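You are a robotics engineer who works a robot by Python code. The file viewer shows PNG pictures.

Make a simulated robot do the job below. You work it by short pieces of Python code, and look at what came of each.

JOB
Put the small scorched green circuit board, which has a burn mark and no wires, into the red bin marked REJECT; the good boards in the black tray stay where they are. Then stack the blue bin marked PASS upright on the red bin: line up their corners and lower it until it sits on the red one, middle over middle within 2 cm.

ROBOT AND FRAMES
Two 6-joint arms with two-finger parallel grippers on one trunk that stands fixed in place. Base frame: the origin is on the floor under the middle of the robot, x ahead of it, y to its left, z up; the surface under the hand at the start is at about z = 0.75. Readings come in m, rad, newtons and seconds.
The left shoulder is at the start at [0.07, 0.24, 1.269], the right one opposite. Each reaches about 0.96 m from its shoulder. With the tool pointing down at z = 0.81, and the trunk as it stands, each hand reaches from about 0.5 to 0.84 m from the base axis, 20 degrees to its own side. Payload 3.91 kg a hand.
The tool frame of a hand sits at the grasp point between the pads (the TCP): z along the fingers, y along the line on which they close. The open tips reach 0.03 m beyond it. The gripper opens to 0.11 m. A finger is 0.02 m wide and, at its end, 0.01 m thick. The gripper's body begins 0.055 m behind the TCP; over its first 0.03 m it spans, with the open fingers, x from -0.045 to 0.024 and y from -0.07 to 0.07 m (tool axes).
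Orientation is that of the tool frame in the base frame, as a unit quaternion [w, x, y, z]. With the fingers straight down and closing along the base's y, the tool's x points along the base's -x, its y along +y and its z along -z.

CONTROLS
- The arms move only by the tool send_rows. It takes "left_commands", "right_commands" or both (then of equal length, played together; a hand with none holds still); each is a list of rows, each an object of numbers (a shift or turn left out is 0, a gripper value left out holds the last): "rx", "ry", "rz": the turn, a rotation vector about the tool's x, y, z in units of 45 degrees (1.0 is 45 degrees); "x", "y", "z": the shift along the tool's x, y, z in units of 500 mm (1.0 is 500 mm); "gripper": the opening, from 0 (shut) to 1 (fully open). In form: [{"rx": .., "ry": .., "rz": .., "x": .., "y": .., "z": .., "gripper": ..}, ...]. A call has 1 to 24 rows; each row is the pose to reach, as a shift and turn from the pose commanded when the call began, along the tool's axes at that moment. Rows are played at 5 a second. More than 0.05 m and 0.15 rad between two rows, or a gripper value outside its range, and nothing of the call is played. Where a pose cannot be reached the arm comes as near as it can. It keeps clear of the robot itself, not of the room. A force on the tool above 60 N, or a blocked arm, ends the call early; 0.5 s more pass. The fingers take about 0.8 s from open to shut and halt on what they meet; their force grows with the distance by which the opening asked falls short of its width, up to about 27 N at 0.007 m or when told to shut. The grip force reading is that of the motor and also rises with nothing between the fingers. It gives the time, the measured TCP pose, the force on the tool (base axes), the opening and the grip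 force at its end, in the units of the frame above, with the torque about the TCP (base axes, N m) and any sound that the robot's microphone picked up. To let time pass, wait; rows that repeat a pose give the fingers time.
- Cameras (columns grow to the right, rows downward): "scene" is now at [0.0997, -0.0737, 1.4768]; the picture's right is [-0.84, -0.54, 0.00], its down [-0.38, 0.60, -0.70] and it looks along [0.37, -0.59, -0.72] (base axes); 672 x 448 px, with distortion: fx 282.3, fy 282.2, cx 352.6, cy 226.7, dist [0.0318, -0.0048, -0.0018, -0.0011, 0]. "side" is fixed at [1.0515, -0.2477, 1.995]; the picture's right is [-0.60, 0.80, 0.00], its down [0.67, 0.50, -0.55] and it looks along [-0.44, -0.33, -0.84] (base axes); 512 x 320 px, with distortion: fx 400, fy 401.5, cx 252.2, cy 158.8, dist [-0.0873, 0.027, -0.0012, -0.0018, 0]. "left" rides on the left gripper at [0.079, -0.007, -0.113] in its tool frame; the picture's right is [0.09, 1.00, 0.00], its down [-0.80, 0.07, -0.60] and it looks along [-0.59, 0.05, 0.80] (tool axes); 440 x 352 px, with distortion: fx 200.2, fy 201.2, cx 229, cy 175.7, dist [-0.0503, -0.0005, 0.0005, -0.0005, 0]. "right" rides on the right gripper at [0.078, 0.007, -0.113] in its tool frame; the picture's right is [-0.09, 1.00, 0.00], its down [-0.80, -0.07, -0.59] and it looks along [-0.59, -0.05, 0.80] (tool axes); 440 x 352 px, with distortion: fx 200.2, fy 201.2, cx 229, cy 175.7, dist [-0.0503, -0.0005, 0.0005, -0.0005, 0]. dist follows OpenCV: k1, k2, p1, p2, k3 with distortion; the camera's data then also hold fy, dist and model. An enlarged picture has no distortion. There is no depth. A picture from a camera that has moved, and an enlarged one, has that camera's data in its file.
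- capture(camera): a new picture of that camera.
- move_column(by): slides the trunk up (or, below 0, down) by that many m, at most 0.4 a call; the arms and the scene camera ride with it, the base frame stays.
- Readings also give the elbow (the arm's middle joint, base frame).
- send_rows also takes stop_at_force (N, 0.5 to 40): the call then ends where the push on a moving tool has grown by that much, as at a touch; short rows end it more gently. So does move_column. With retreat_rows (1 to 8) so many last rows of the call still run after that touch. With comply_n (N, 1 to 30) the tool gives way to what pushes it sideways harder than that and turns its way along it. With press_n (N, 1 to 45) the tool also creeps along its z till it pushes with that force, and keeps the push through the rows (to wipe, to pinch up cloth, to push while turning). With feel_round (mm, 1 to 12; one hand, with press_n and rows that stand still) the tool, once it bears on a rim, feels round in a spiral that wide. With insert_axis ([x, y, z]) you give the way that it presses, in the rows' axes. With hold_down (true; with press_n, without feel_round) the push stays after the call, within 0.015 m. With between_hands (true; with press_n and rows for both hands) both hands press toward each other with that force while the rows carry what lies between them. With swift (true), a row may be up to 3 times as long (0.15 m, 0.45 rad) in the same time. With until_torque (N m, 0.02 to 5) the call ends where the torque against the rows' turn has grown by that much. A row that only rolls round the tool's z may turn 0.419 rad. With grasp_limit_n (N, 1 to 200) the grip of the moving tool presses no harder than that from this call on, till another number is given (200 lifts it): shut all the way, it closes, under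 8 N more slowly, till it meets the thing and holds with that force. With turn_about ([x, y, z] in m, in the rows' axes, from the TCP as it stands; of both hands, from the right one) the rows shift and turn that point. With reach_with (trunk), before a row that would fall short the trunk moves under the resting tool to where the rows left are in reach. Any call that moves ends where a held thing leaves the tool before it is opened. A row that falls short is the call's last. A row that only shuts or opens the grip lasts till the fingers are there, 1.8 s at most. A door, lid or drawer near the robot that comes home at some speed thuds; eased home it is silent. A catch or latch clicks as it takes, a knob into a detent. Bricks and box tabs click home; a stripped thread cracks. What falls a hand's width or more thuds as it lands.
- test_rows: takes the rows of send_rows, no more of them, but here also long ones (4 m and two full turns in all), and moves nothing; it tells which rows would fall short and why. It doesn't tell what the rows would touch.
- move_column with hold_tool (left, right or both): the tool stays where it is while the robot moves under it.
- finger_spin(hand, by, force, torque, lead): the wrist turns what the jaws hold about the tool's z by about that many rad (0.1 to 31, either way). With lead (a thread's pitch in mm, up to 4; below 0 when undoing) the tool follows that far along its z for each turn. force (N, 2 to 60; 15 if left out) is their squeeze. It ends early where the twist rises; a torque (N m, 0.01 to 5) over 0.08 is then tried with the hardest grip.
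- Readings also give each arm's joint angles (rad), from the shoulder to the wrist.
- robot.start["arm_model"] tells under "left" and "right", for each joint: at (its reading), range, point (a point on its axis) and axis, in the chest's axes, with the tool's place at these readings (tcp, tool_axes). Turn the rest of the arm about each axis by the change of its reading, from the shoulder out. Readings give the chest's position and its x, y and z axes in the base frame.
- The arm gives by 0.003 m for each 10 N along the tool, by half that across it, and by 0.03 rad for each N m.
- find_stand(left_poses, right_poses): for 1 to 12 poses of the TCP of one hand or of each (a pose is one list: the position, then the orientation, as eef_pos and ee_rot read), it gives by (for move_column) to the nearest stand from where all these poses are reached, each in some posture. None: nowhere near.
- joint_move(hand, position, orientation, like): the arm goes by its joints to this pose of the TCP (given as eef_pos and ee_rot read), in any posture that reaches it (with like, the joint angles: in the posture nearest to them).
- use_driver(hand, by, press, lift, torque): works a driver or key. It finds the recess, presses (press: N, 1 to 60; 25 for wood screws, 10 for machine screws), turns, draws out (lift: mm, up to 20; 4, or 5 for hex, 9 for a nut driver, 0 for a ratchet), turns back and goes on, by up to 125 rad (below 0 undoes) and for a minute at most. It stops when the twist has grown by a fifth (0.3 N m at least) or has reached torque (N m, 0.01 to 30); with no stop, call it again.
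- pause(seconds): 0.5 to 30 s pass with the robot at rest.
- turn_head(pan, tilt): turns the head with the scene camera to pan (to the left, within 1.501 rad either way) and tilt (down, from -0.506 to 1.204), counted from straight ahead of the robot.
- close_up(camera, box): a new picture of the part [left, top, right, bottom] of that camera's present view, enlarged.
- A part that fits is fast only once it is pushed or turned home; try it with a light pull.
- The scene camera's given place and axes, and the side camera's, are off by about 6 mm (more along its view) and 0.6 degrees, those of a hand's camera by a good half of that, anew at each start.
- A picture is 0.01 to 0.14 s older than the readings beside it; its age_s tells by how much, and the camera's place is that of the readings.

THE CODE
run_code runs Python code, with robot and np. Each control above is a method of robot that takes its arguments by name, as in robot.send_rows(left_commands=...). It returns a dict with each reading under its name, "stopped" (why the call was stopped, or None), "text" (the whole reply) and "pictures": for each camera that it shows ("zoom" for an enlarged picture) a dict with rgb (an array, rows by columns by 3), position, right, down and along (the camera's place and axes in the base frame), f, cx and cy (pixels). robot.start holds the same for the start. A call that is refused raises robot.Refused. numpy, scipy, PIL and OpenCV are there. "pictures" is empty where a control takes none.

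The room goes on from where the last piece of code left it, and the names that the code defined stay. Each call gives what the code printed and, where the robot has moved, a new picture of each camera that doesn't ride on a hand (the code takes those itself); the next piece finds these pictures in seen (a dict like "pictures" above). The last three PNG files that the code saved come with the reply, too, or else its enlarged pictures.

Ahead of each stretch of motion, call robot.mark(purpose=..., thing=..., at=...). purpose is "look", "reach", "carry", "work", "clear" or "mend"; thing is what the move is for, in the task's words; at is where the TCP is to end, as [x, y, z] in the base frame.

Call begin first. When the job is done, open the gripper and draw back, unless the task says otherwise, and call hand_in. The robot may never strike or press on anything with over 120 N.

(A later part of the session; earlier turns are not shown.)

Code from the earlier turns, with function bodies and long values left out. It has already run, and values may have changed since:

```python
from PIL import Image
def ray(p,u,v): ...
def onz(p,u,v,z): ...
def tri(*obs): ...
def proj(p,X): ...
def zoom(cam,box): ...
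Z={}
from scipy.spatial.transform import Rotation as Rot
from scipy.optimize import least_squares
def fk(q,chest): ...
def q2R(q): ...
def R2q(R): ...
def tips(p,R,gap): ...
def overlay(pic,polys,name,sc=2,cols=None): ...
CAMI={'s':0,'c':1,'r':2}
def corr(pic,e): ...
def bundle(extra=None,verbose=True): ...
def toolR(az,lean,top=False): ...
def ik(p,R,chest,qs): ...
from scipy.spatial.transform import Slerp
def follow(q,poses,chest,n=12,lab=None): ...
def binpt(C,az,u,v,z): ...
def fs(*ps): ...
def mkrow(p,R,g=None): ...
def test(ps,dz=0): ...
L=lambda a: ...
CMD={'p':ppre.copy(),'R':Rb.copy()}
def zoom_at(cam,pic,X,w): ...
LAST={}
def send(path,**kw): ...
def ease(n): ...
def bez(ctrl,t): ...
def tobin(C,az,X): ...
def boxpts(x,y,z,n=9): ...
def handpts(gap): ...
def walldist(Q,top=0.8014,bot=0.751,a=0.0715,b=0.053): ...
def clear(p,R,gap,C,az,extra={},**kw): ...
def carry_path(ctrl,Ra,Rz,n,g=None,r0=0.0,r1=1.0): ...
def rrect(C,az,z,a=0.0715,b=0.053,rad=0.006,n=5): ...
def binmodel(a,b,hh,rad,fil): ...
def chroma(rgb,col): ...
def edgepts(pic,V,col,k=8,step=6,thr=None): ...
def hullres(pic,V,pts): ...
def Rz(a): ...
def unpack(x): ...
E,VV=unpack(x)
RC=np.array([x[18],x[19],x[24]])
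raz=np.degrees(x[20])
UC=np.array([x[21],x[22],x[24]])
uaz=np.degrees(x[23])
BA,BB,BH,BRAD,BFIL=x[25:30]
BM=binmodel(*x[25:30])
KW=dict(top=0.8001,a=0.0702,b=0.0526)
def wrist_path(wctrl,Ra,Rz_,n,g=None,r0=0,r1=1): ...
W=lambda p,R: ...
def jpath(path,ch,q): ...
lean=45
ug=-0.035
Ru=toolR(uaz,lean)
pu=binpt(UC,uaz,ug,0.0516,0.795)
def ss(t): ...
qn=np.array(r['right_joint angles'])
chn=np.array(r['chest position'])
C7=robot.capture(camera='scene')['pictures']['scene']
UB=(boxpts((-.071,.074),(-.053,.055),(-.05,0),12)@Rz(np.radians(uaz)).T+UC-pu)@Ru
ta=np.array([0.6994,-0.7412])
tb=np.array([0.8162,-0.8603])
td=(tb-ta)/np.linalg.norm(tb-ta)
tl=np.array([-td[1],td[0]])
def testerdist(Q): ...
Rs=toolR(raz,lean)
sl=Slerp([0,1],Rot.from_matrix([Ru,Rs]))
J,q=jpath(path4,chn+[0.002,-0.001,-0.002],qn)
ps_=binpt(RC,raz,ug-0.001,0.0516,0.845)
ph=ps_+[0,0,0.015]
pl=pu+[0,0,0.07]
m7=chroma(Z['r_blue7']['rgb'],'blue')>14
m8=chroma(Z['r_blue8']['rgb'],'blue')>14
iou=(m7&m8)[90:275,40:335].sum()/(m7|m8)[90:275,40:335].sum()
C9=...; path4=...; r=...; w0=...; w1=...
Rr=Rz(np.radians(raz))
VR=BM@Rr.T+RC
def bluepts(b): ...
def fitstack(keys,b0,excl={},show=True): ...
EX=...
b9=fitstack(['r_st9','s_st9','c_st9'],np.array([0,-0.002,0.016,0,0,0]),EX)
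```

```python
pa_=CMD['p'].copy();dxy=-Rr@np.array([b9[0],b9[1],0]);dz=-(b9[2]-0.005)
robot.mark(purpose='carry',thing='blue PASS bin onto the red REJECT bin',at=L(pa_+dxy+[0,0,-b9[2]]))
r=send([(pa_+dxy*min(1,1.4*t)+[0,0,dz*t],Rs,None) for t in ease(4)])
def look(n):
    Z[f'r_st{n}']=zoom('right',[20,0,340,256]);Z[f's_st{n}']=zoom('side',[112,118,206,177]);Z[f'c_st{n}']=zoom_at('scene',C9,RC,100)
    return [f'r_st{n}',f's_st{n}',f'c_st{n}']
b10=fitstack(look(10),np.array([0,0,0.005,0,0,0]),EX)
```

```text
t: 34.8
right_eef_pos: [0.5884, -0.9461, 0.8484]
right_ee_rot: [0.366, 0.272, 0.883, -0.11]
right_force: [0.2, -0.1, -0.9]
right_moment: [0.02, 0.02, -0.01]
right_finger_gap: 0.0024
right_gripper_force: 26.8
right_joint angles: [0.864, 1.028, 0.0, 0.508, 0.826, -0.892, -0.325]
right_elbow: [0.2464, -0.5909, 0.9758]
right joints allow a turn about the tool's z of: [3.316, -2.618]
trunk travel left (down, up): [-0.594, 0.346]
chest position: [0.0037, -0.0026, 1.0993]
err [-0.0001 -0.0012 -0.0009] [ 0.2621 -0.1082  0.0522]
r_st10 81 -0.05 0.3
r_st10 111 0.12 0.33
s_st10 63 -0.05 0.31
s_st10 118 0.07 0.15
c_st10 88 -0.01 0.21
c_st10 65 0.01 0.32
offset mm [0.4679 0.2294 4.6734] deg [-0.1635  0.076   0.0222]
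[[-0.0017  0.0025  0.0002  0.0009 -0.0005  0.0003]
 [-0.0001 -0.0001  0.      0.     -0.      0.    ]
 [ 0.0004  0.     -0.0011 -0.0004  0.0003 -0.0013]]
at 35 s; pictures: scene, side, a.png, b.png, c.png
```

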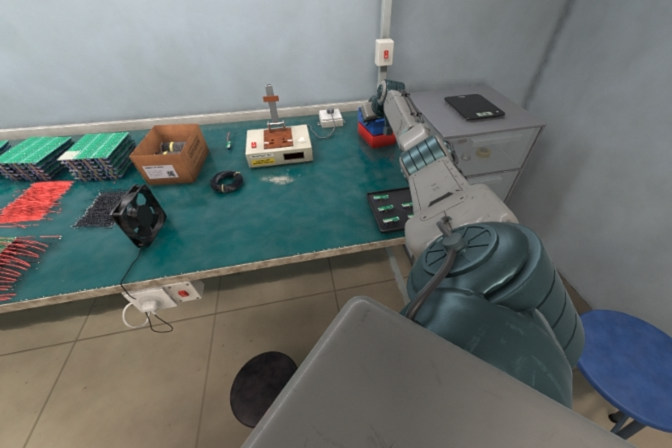

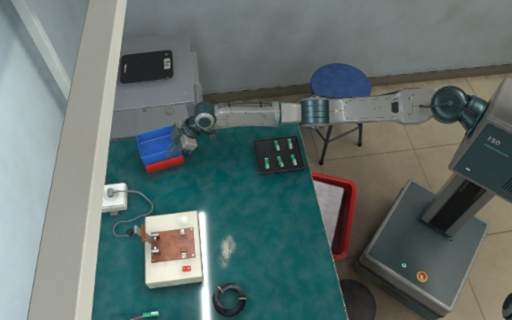

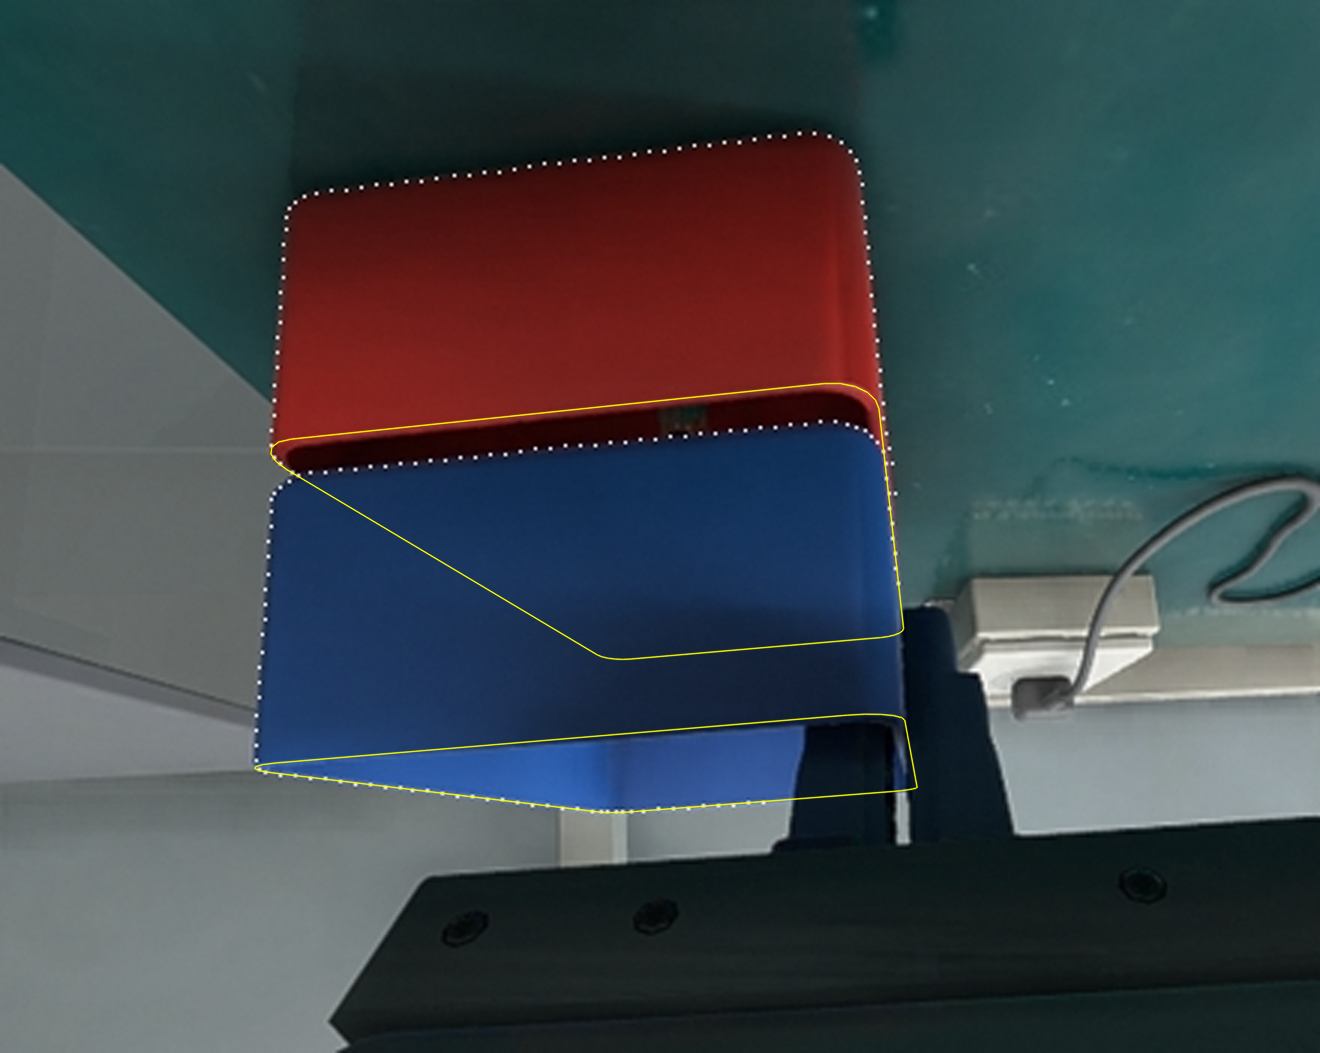

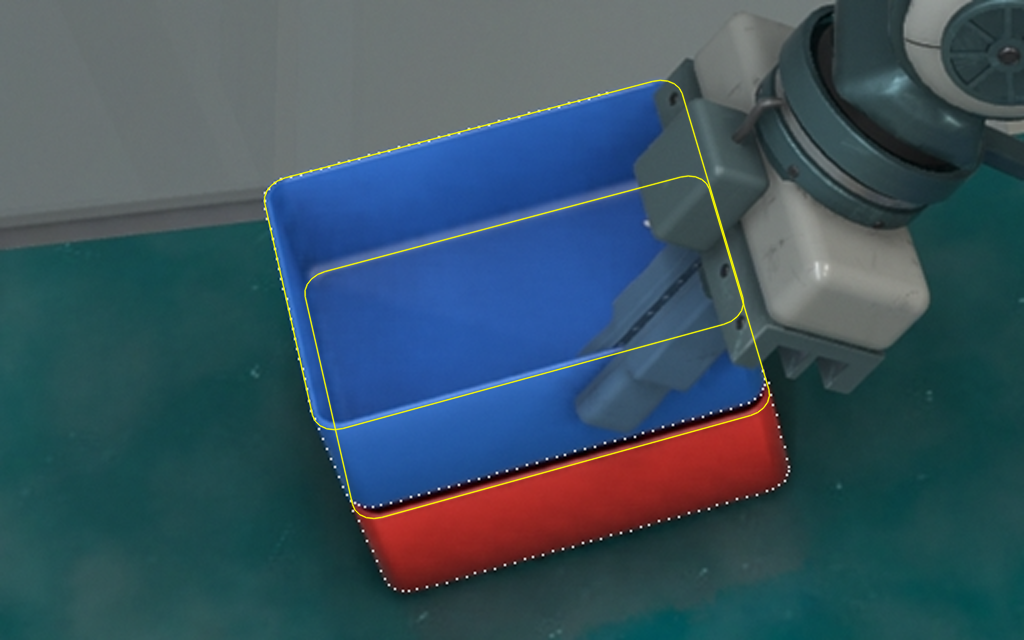

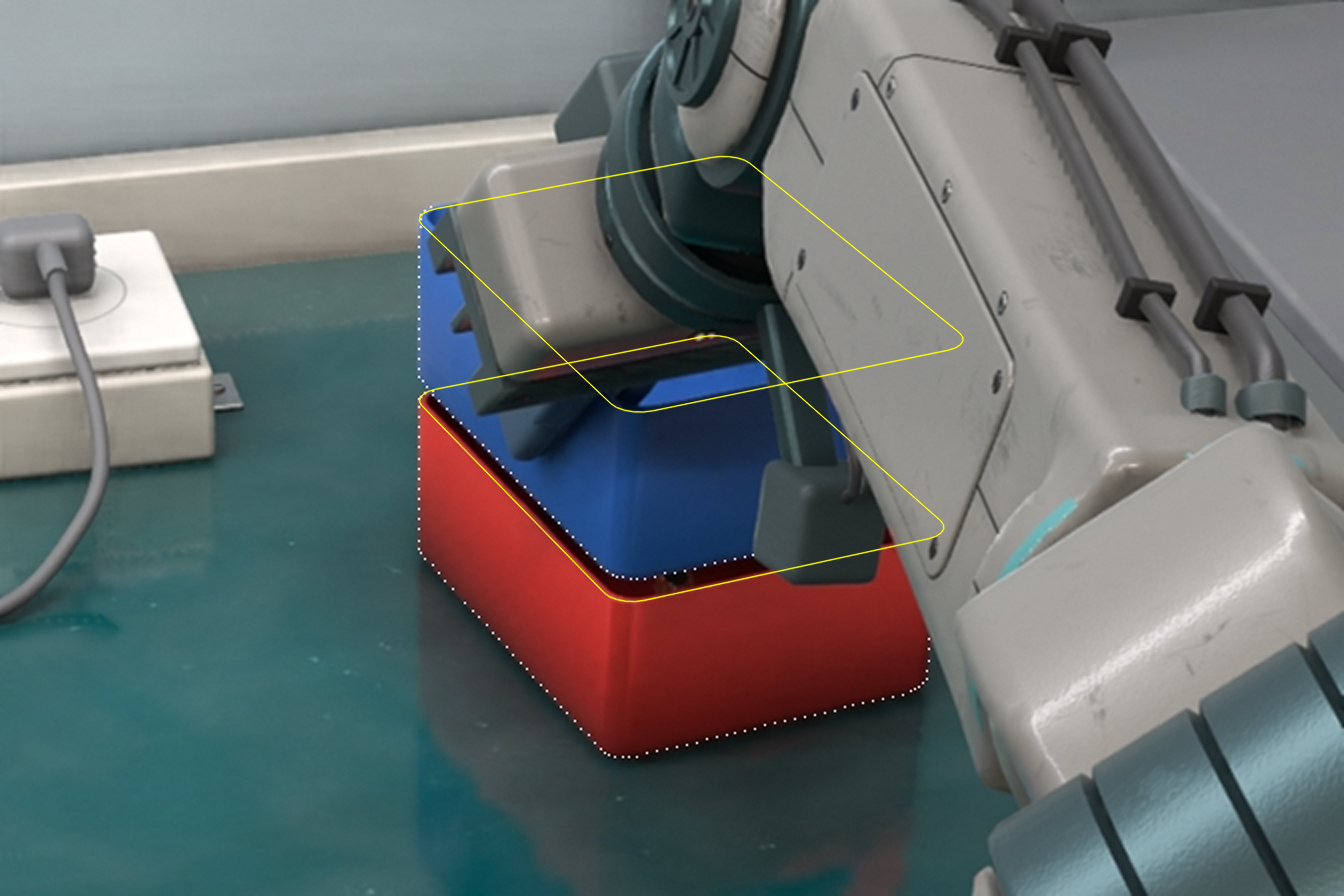

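```python
pa_=CMD['p'].copy();dxy=-Rr@np.array([b10[0],b10[1]*0.5,0])
r=send([(pa_+dxy*min(1,i/2)+[0,0,-d],Rs,None) for i,d in enumerate([0.0015,0.003,0.0042,0.0052,0.006,0.0068,0.0075],1)],stop_at_force=2.5)
b11=fitstack(look(11),np.array([0,0,0.0,0,0,0]),EX)
```

```text
t: 36.6
right_eef_pos: [0.5879, -0.9446, 0.8462]
right_ee_rot: [0.366, 0.272, 0.883, -0.112]
right_force: [0.3, -1.0, 0.7]
right_moment: [-0.04, 0.0, -0.04]
right_finger_gap: 0.0024
right_gripper_force: 27.1
right_joint angles: [0.846, 1.028, 0.0, 0.518, 0.833, -0.883, -0.319]
right_elbow: [0.24, -0.5897, 0.9741]
right joints allow a turn about the tool's z of: [3.316, -2.618]
trunk travel left (down, up): [-0.594, 0.346]
chest position: [0.0035, -0.0023, 1.0993]
stopped in row 7 (right hand): the force on the tool changed by as much as was asked; the commanded pose now lies on the row's line, as far along as the tool got
err [-0.0002  0.0001  0.0044] [ 0.0596 -0.046  -0.0317]
r_st11 80 -0.04 0.36
r_st11 111 0.11 0.38
s_st11 62 -0.0 0.31
s_st11 117 0.03 0.16
c_st11 85 -0.01 0.17
c_st11 64 0.05 0.27
offset mm [-0.6722  0.1438  0.6854] deg [-0.4395 -0.0421  0.0658]
[[-0.0034  0.0001  0.0001  0.0005 -0.0009  0.0008]
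 [-0.0001 -0.0001  0.      0.     -0.      0.    ]
 [ 0.0003 -0.0001 -0.0005 -0.0006  0.0003 -0.0012]]
at 37 s; pictures: scene, side, a.png, b.png, c.png
```

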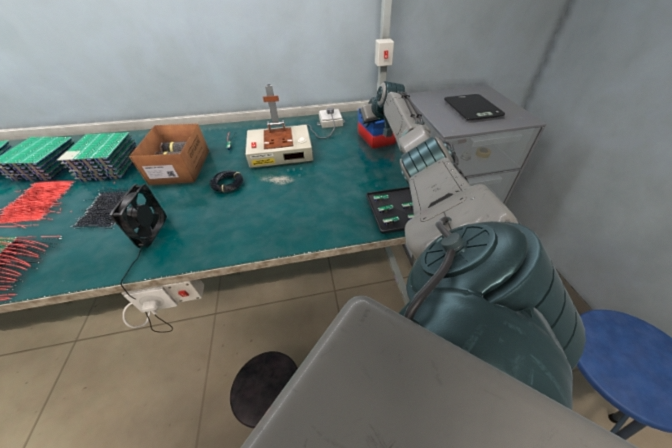

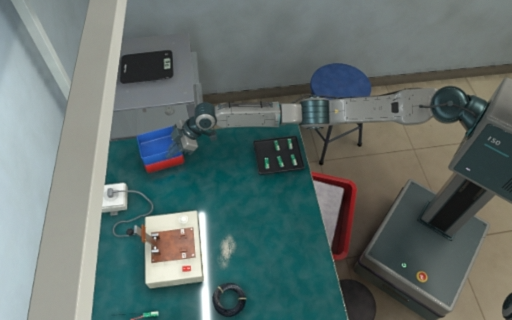

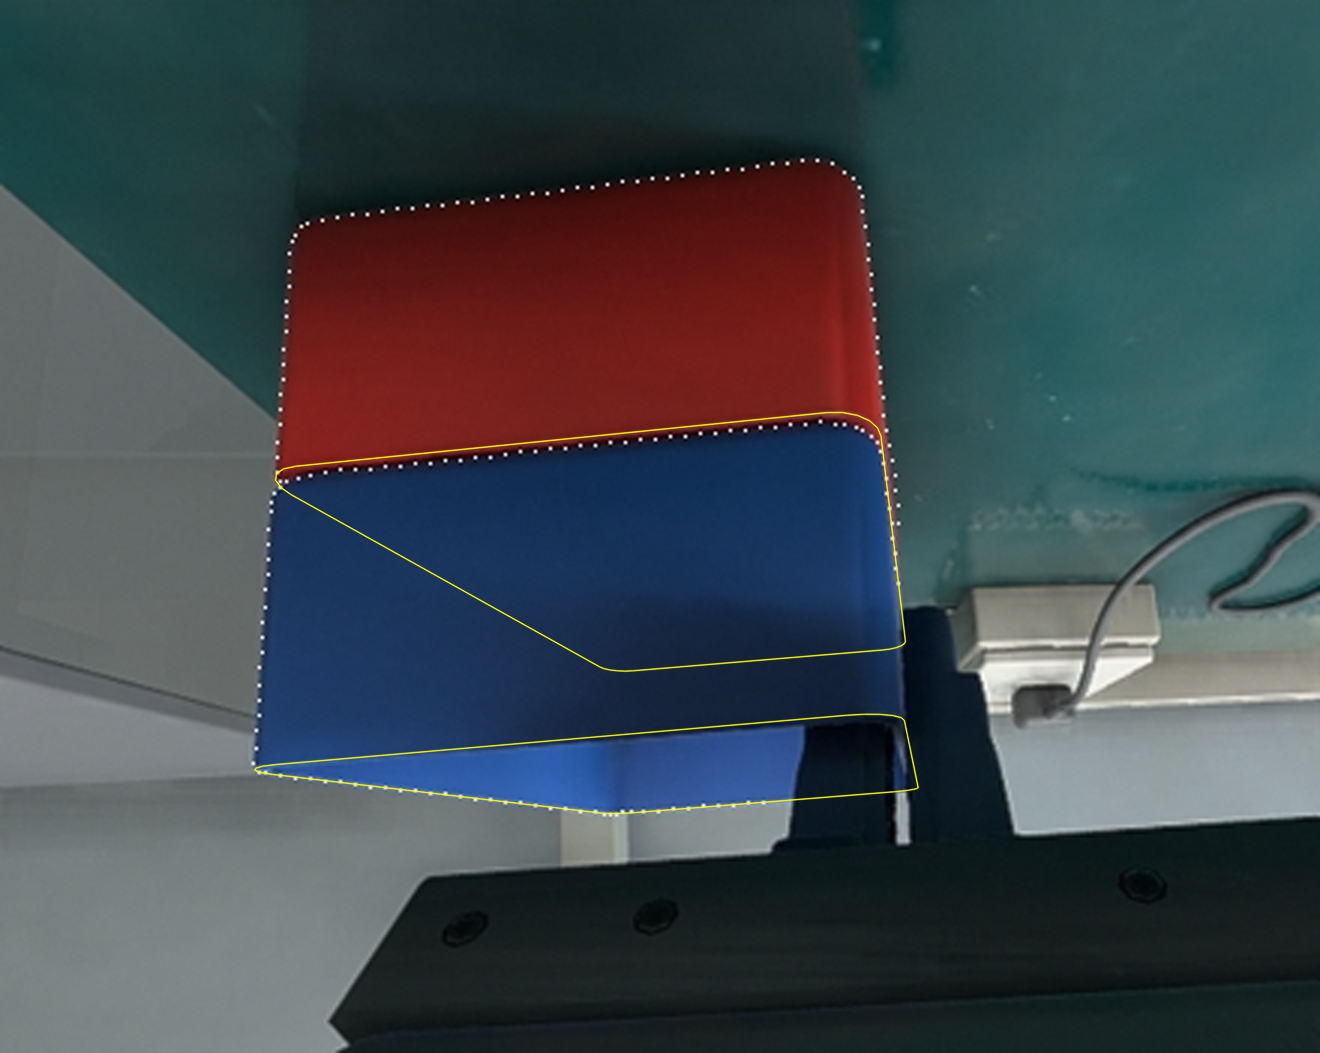

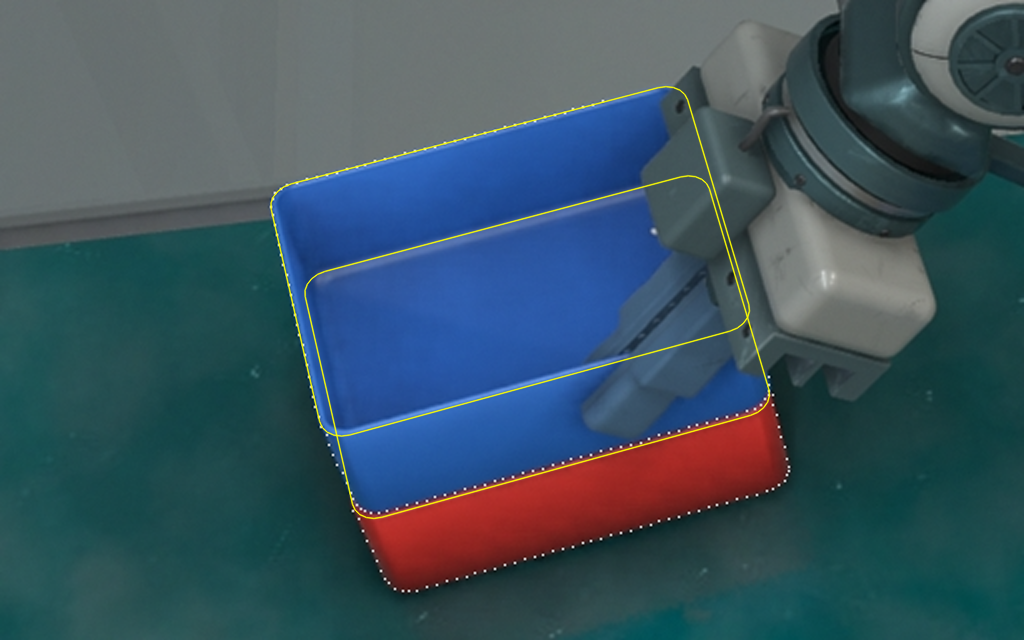

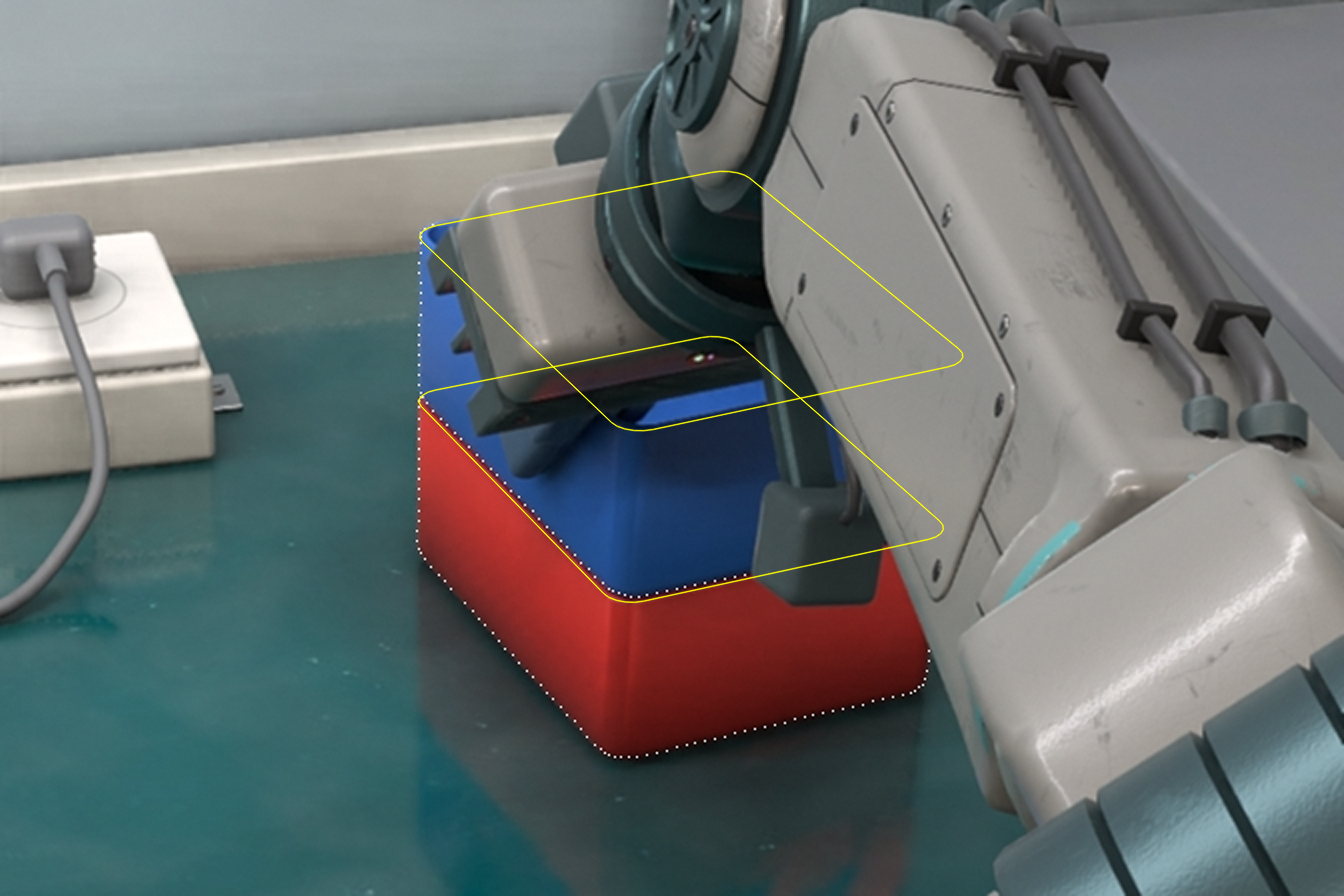

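```python
pa_=CMD['p'].copy();Ra_=CMD['R'].copy()
pend=pa_+Rr@np.array([-0.06,0.02,0.11])
robot.mark(purpose='clear',thing='blue PASS bin',at=L(pend))
r=send([(pa_,Ra_,0.27)])
b12=fitstack(look(12),np.array([0,0,0.0,0,0,0]),EX)
```

```text
t: 37.3
right_eef_pos: [0.5871, -0.9454, 0.8449]
right_ee_rot: [0.365, 0.272, 0.883, -0.111]
right_force: [0.1, -0.5, 0.5]
right_mean force: [0.05, -0.18, 0.57]
right_moment: [0.01, 0.01, 0.0]
right_finger_gap: 0.0292
right_gripper_force: 0.0
right_joint angles: [0.86, 1.026, 0.0, 0.503, 0.827, -0.881, -0.33]
right_elbow: [0.2451, -0.5897, 0.9751]
right joints allow a turn about the tool's z of: [3.316, -2.618]
trunk travel left (down, up): [-0.594, 0.346]
chest position: [0.0037, -0.0025, 1.0993]
err [-0.0008 -0.0008 -0.0013] [0.1324 0.07   0.0291]
r_st12 75 -0.09 0.25
r_st12 107 0.15 0.4
s_st12 62 -0.01 0.32
s_st12 109 0.07 0.33
c_st12 85 -0.02 0.31
c_st12 59 0.05 0.4
offset mm [-0.5952  0.2306  0.6829] deg [-0.4716 -0.0636  0.0268]
[[-0.0016  0.0008  0.0008  0.0009 -0.0003  0.001 ]
 [-0.0001 -0.0001  0.      0.     -0.      0.    ]
 [ 0.0002 -0.0001 -0.0009 -0.0006  0.0003 -0.0013]]
at 37 s; pictures: scene, side, a.png, b.png, c.png
```

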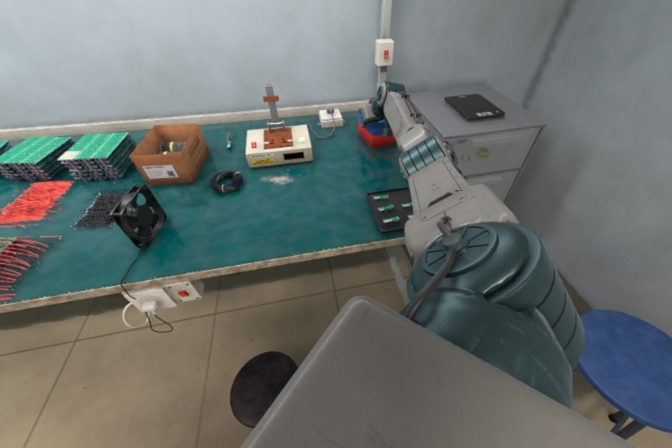

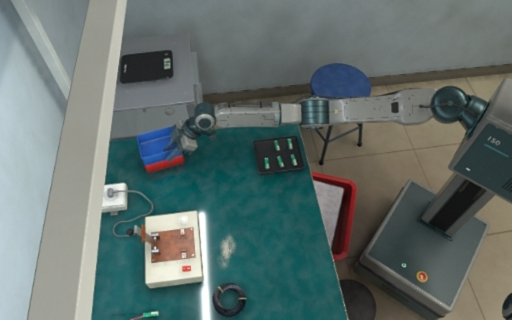

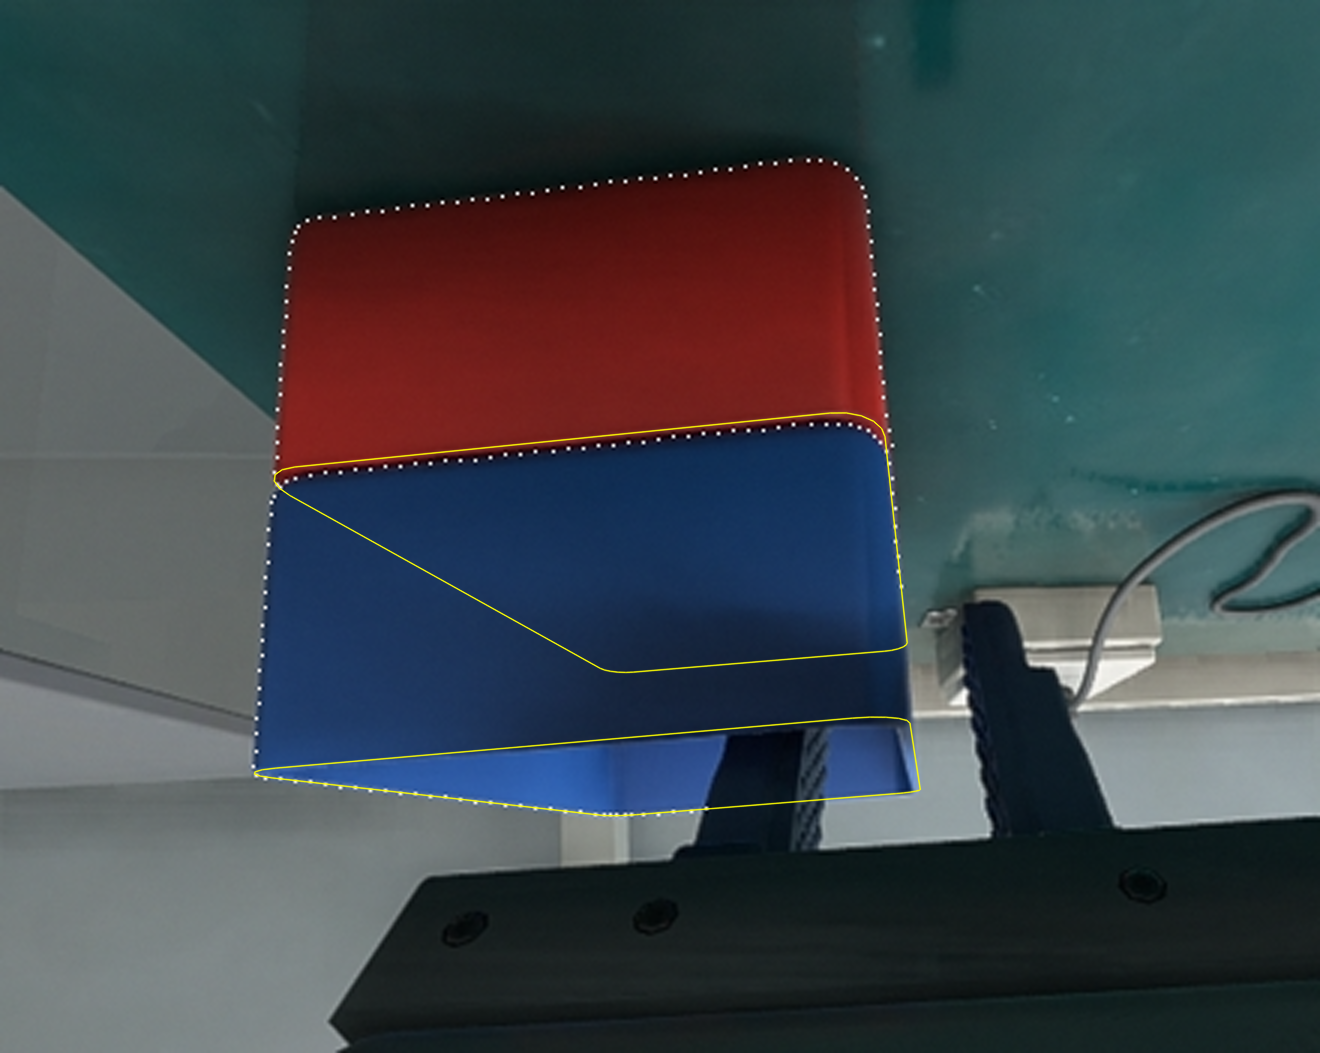

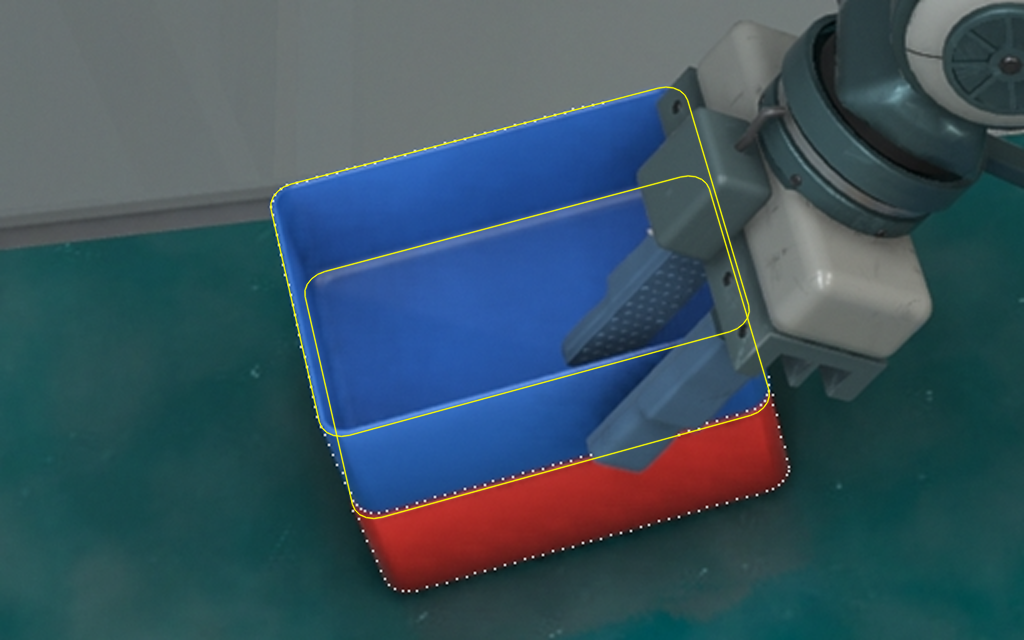

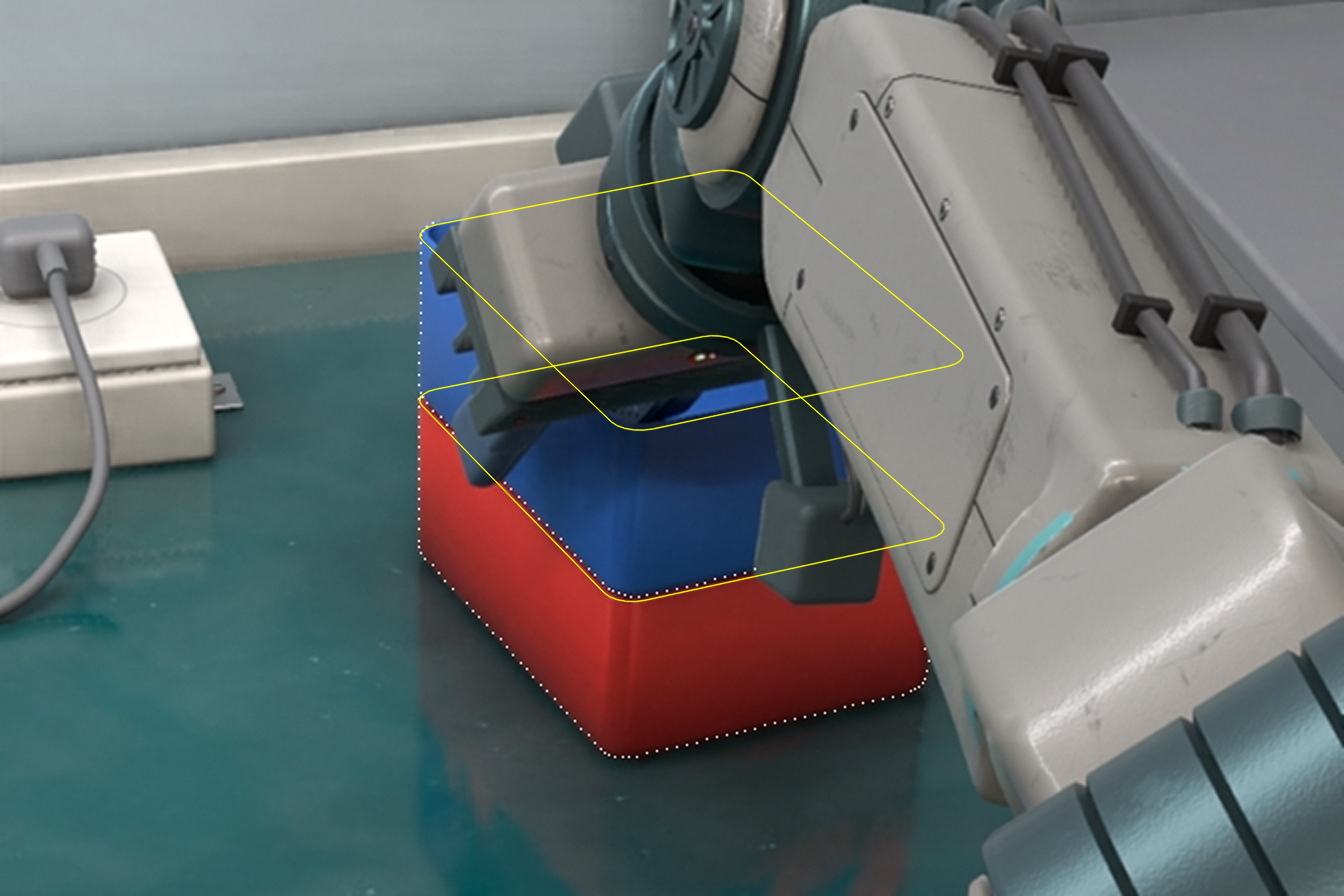

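```python
pend=pa_+Rr@np.array([-0.06,0.06,0.115])
path5=carry_path([pa_,pa_+[0,0,0.05],pa_+Rr@np.array([-0.01,0,0.09]),pend],Ra_,Ra_,10,g=lambda e:0.27+0.73*ss((e-0.25)/0.75))
cl=[min(x[0] for x in clear(a[0],a[1],0.11*a[2],RC,raz,top=0.851,a=0.0705,b=0.0526).values()) for a in path5];t_=test(path5);print(cl,t_)
assert min(cl)>0.006 and t_.startswith('every')
robot.mark(purpose='clear',thing='blue PASS bin',at=L(pend))
r=send(path5)
ks=look(13)
b13=fitstack(ks[1:],np.zeros(6),{},show=False)
overlay(Z[ks[1]],[],'a.png');overlay(Z[ks[2]],[],'b.png')
zf=zoom('side',[130,120,310,260]);Image.fromarray(np.hstack([Z['s_all']['rgb'],zf['rgb']])).save('c.png')
```

```text
[0.0095, 0.0112, 0.0105, 0.0235, 0.043, 0.0588, 0.0692, 0.0765, 0.0813, 0.0831] every row is in reach
t: 39.9
right_eef_pos: [0.5727, -0.8623, 0.9588]
right_ee_rot: [0.363, 0.273, 0.884, -0.113]
right_force: [0.3, 0.0, -1.1]
right_moment: [-0.02, -0.02, -0.01]
right_finger_gap: 0.1102
right_gripper_force: 0.0
right_joint angles: [0.501, 1.237, 0.0, 1.152, 0.923, -1.127, 0.19]
right_elbow: [0.1509, -0.6269, 0.9908]
right joints allow a turn about the tool's z of: [2.793, -3.142]
trunk travel left (down, up): [-0.594, 0.346]
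chest position: [0.0035, -0.0024, 1.0993]
err [ 0.0007 -0.001  -0.0024] [ 0.0471  0.3637 -0.1504]
s_st13 62 -0.01 0.3
s_st13 153 0.08 0.17
c_st13 99 0.04 0.2
c_st13 147 0.11 0.28
offset mm [-0.5312  0.3883  0.8178] deg [-0.2848 -0.2127  0.1178]
[[-0.0001 -0.0001  0.0001  0.     -0.      0.0001]
 [ 0.0007 -0.0007 -0.0002 -0.001   0.0001 -0.0018]]
at 40 s; pictures: scene, side, a.png, b.png, c.png
```

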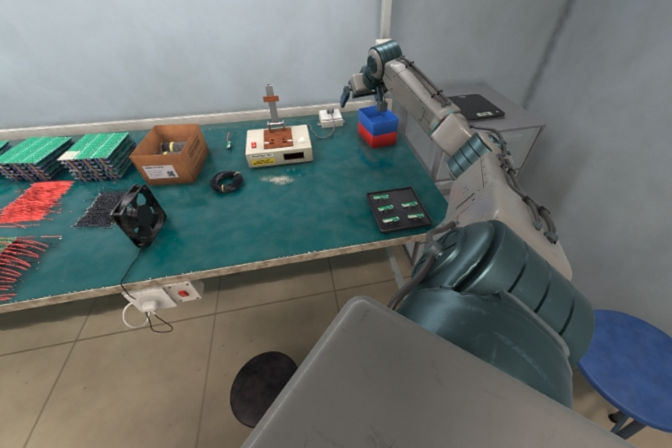

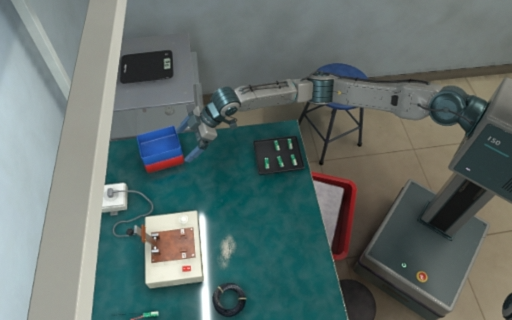

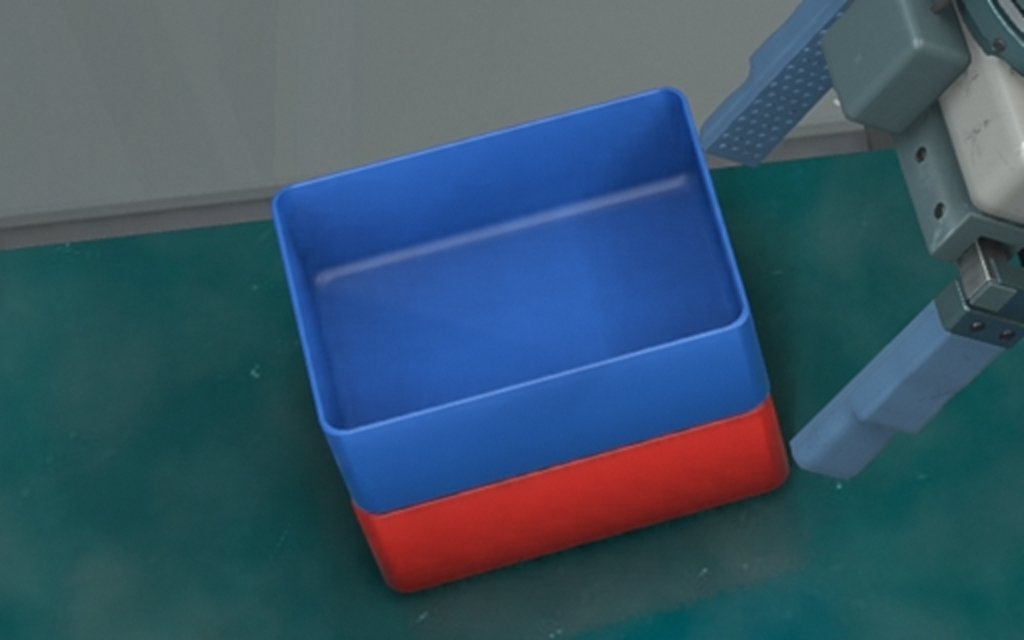

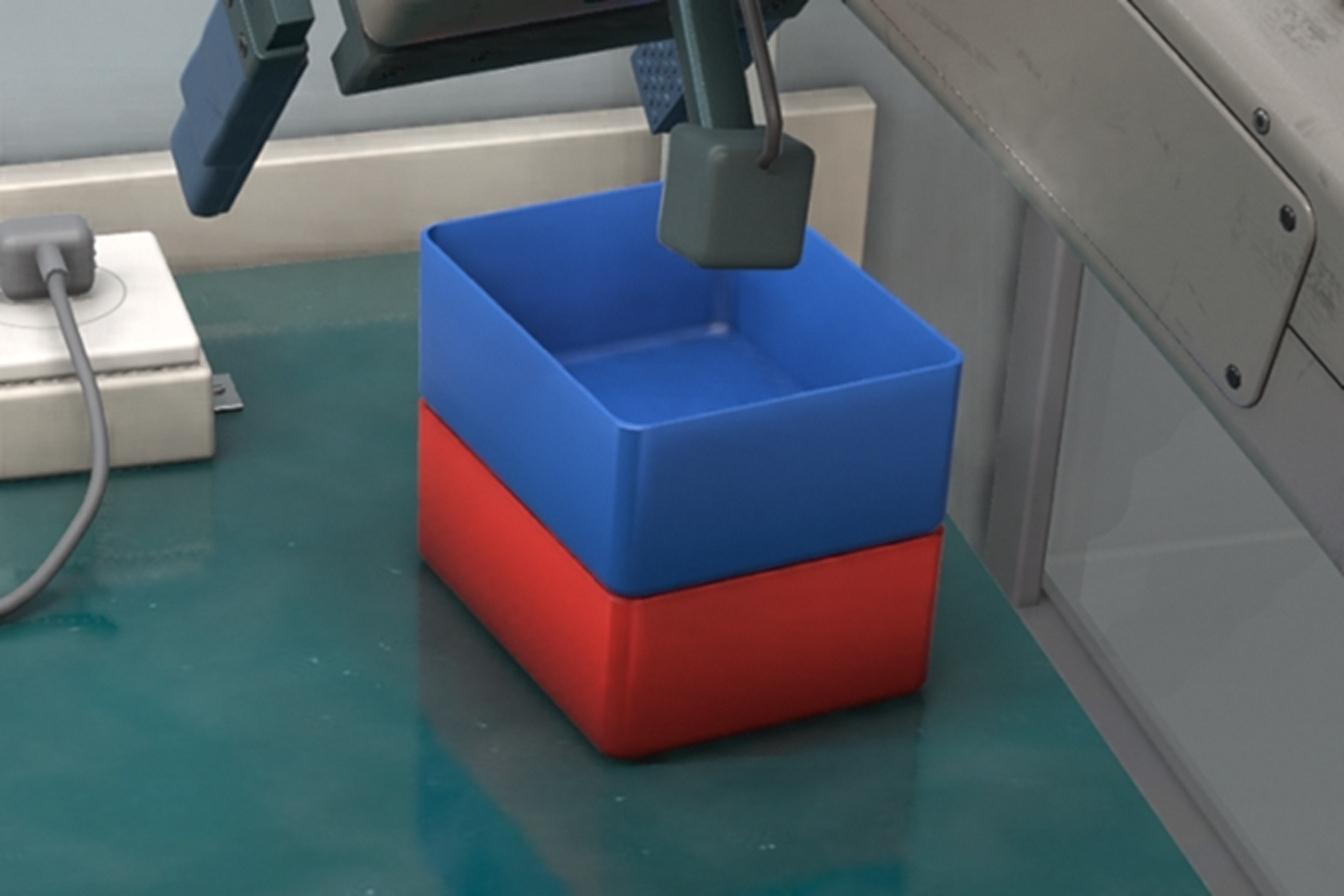

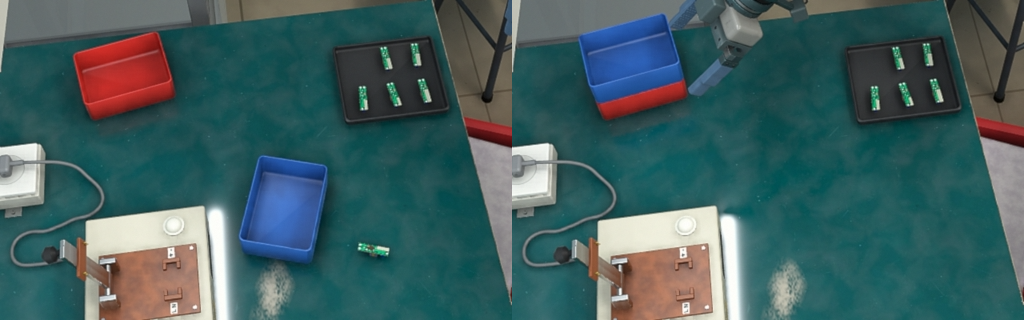

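Request:
hand_in()

```text
Handed in.
```

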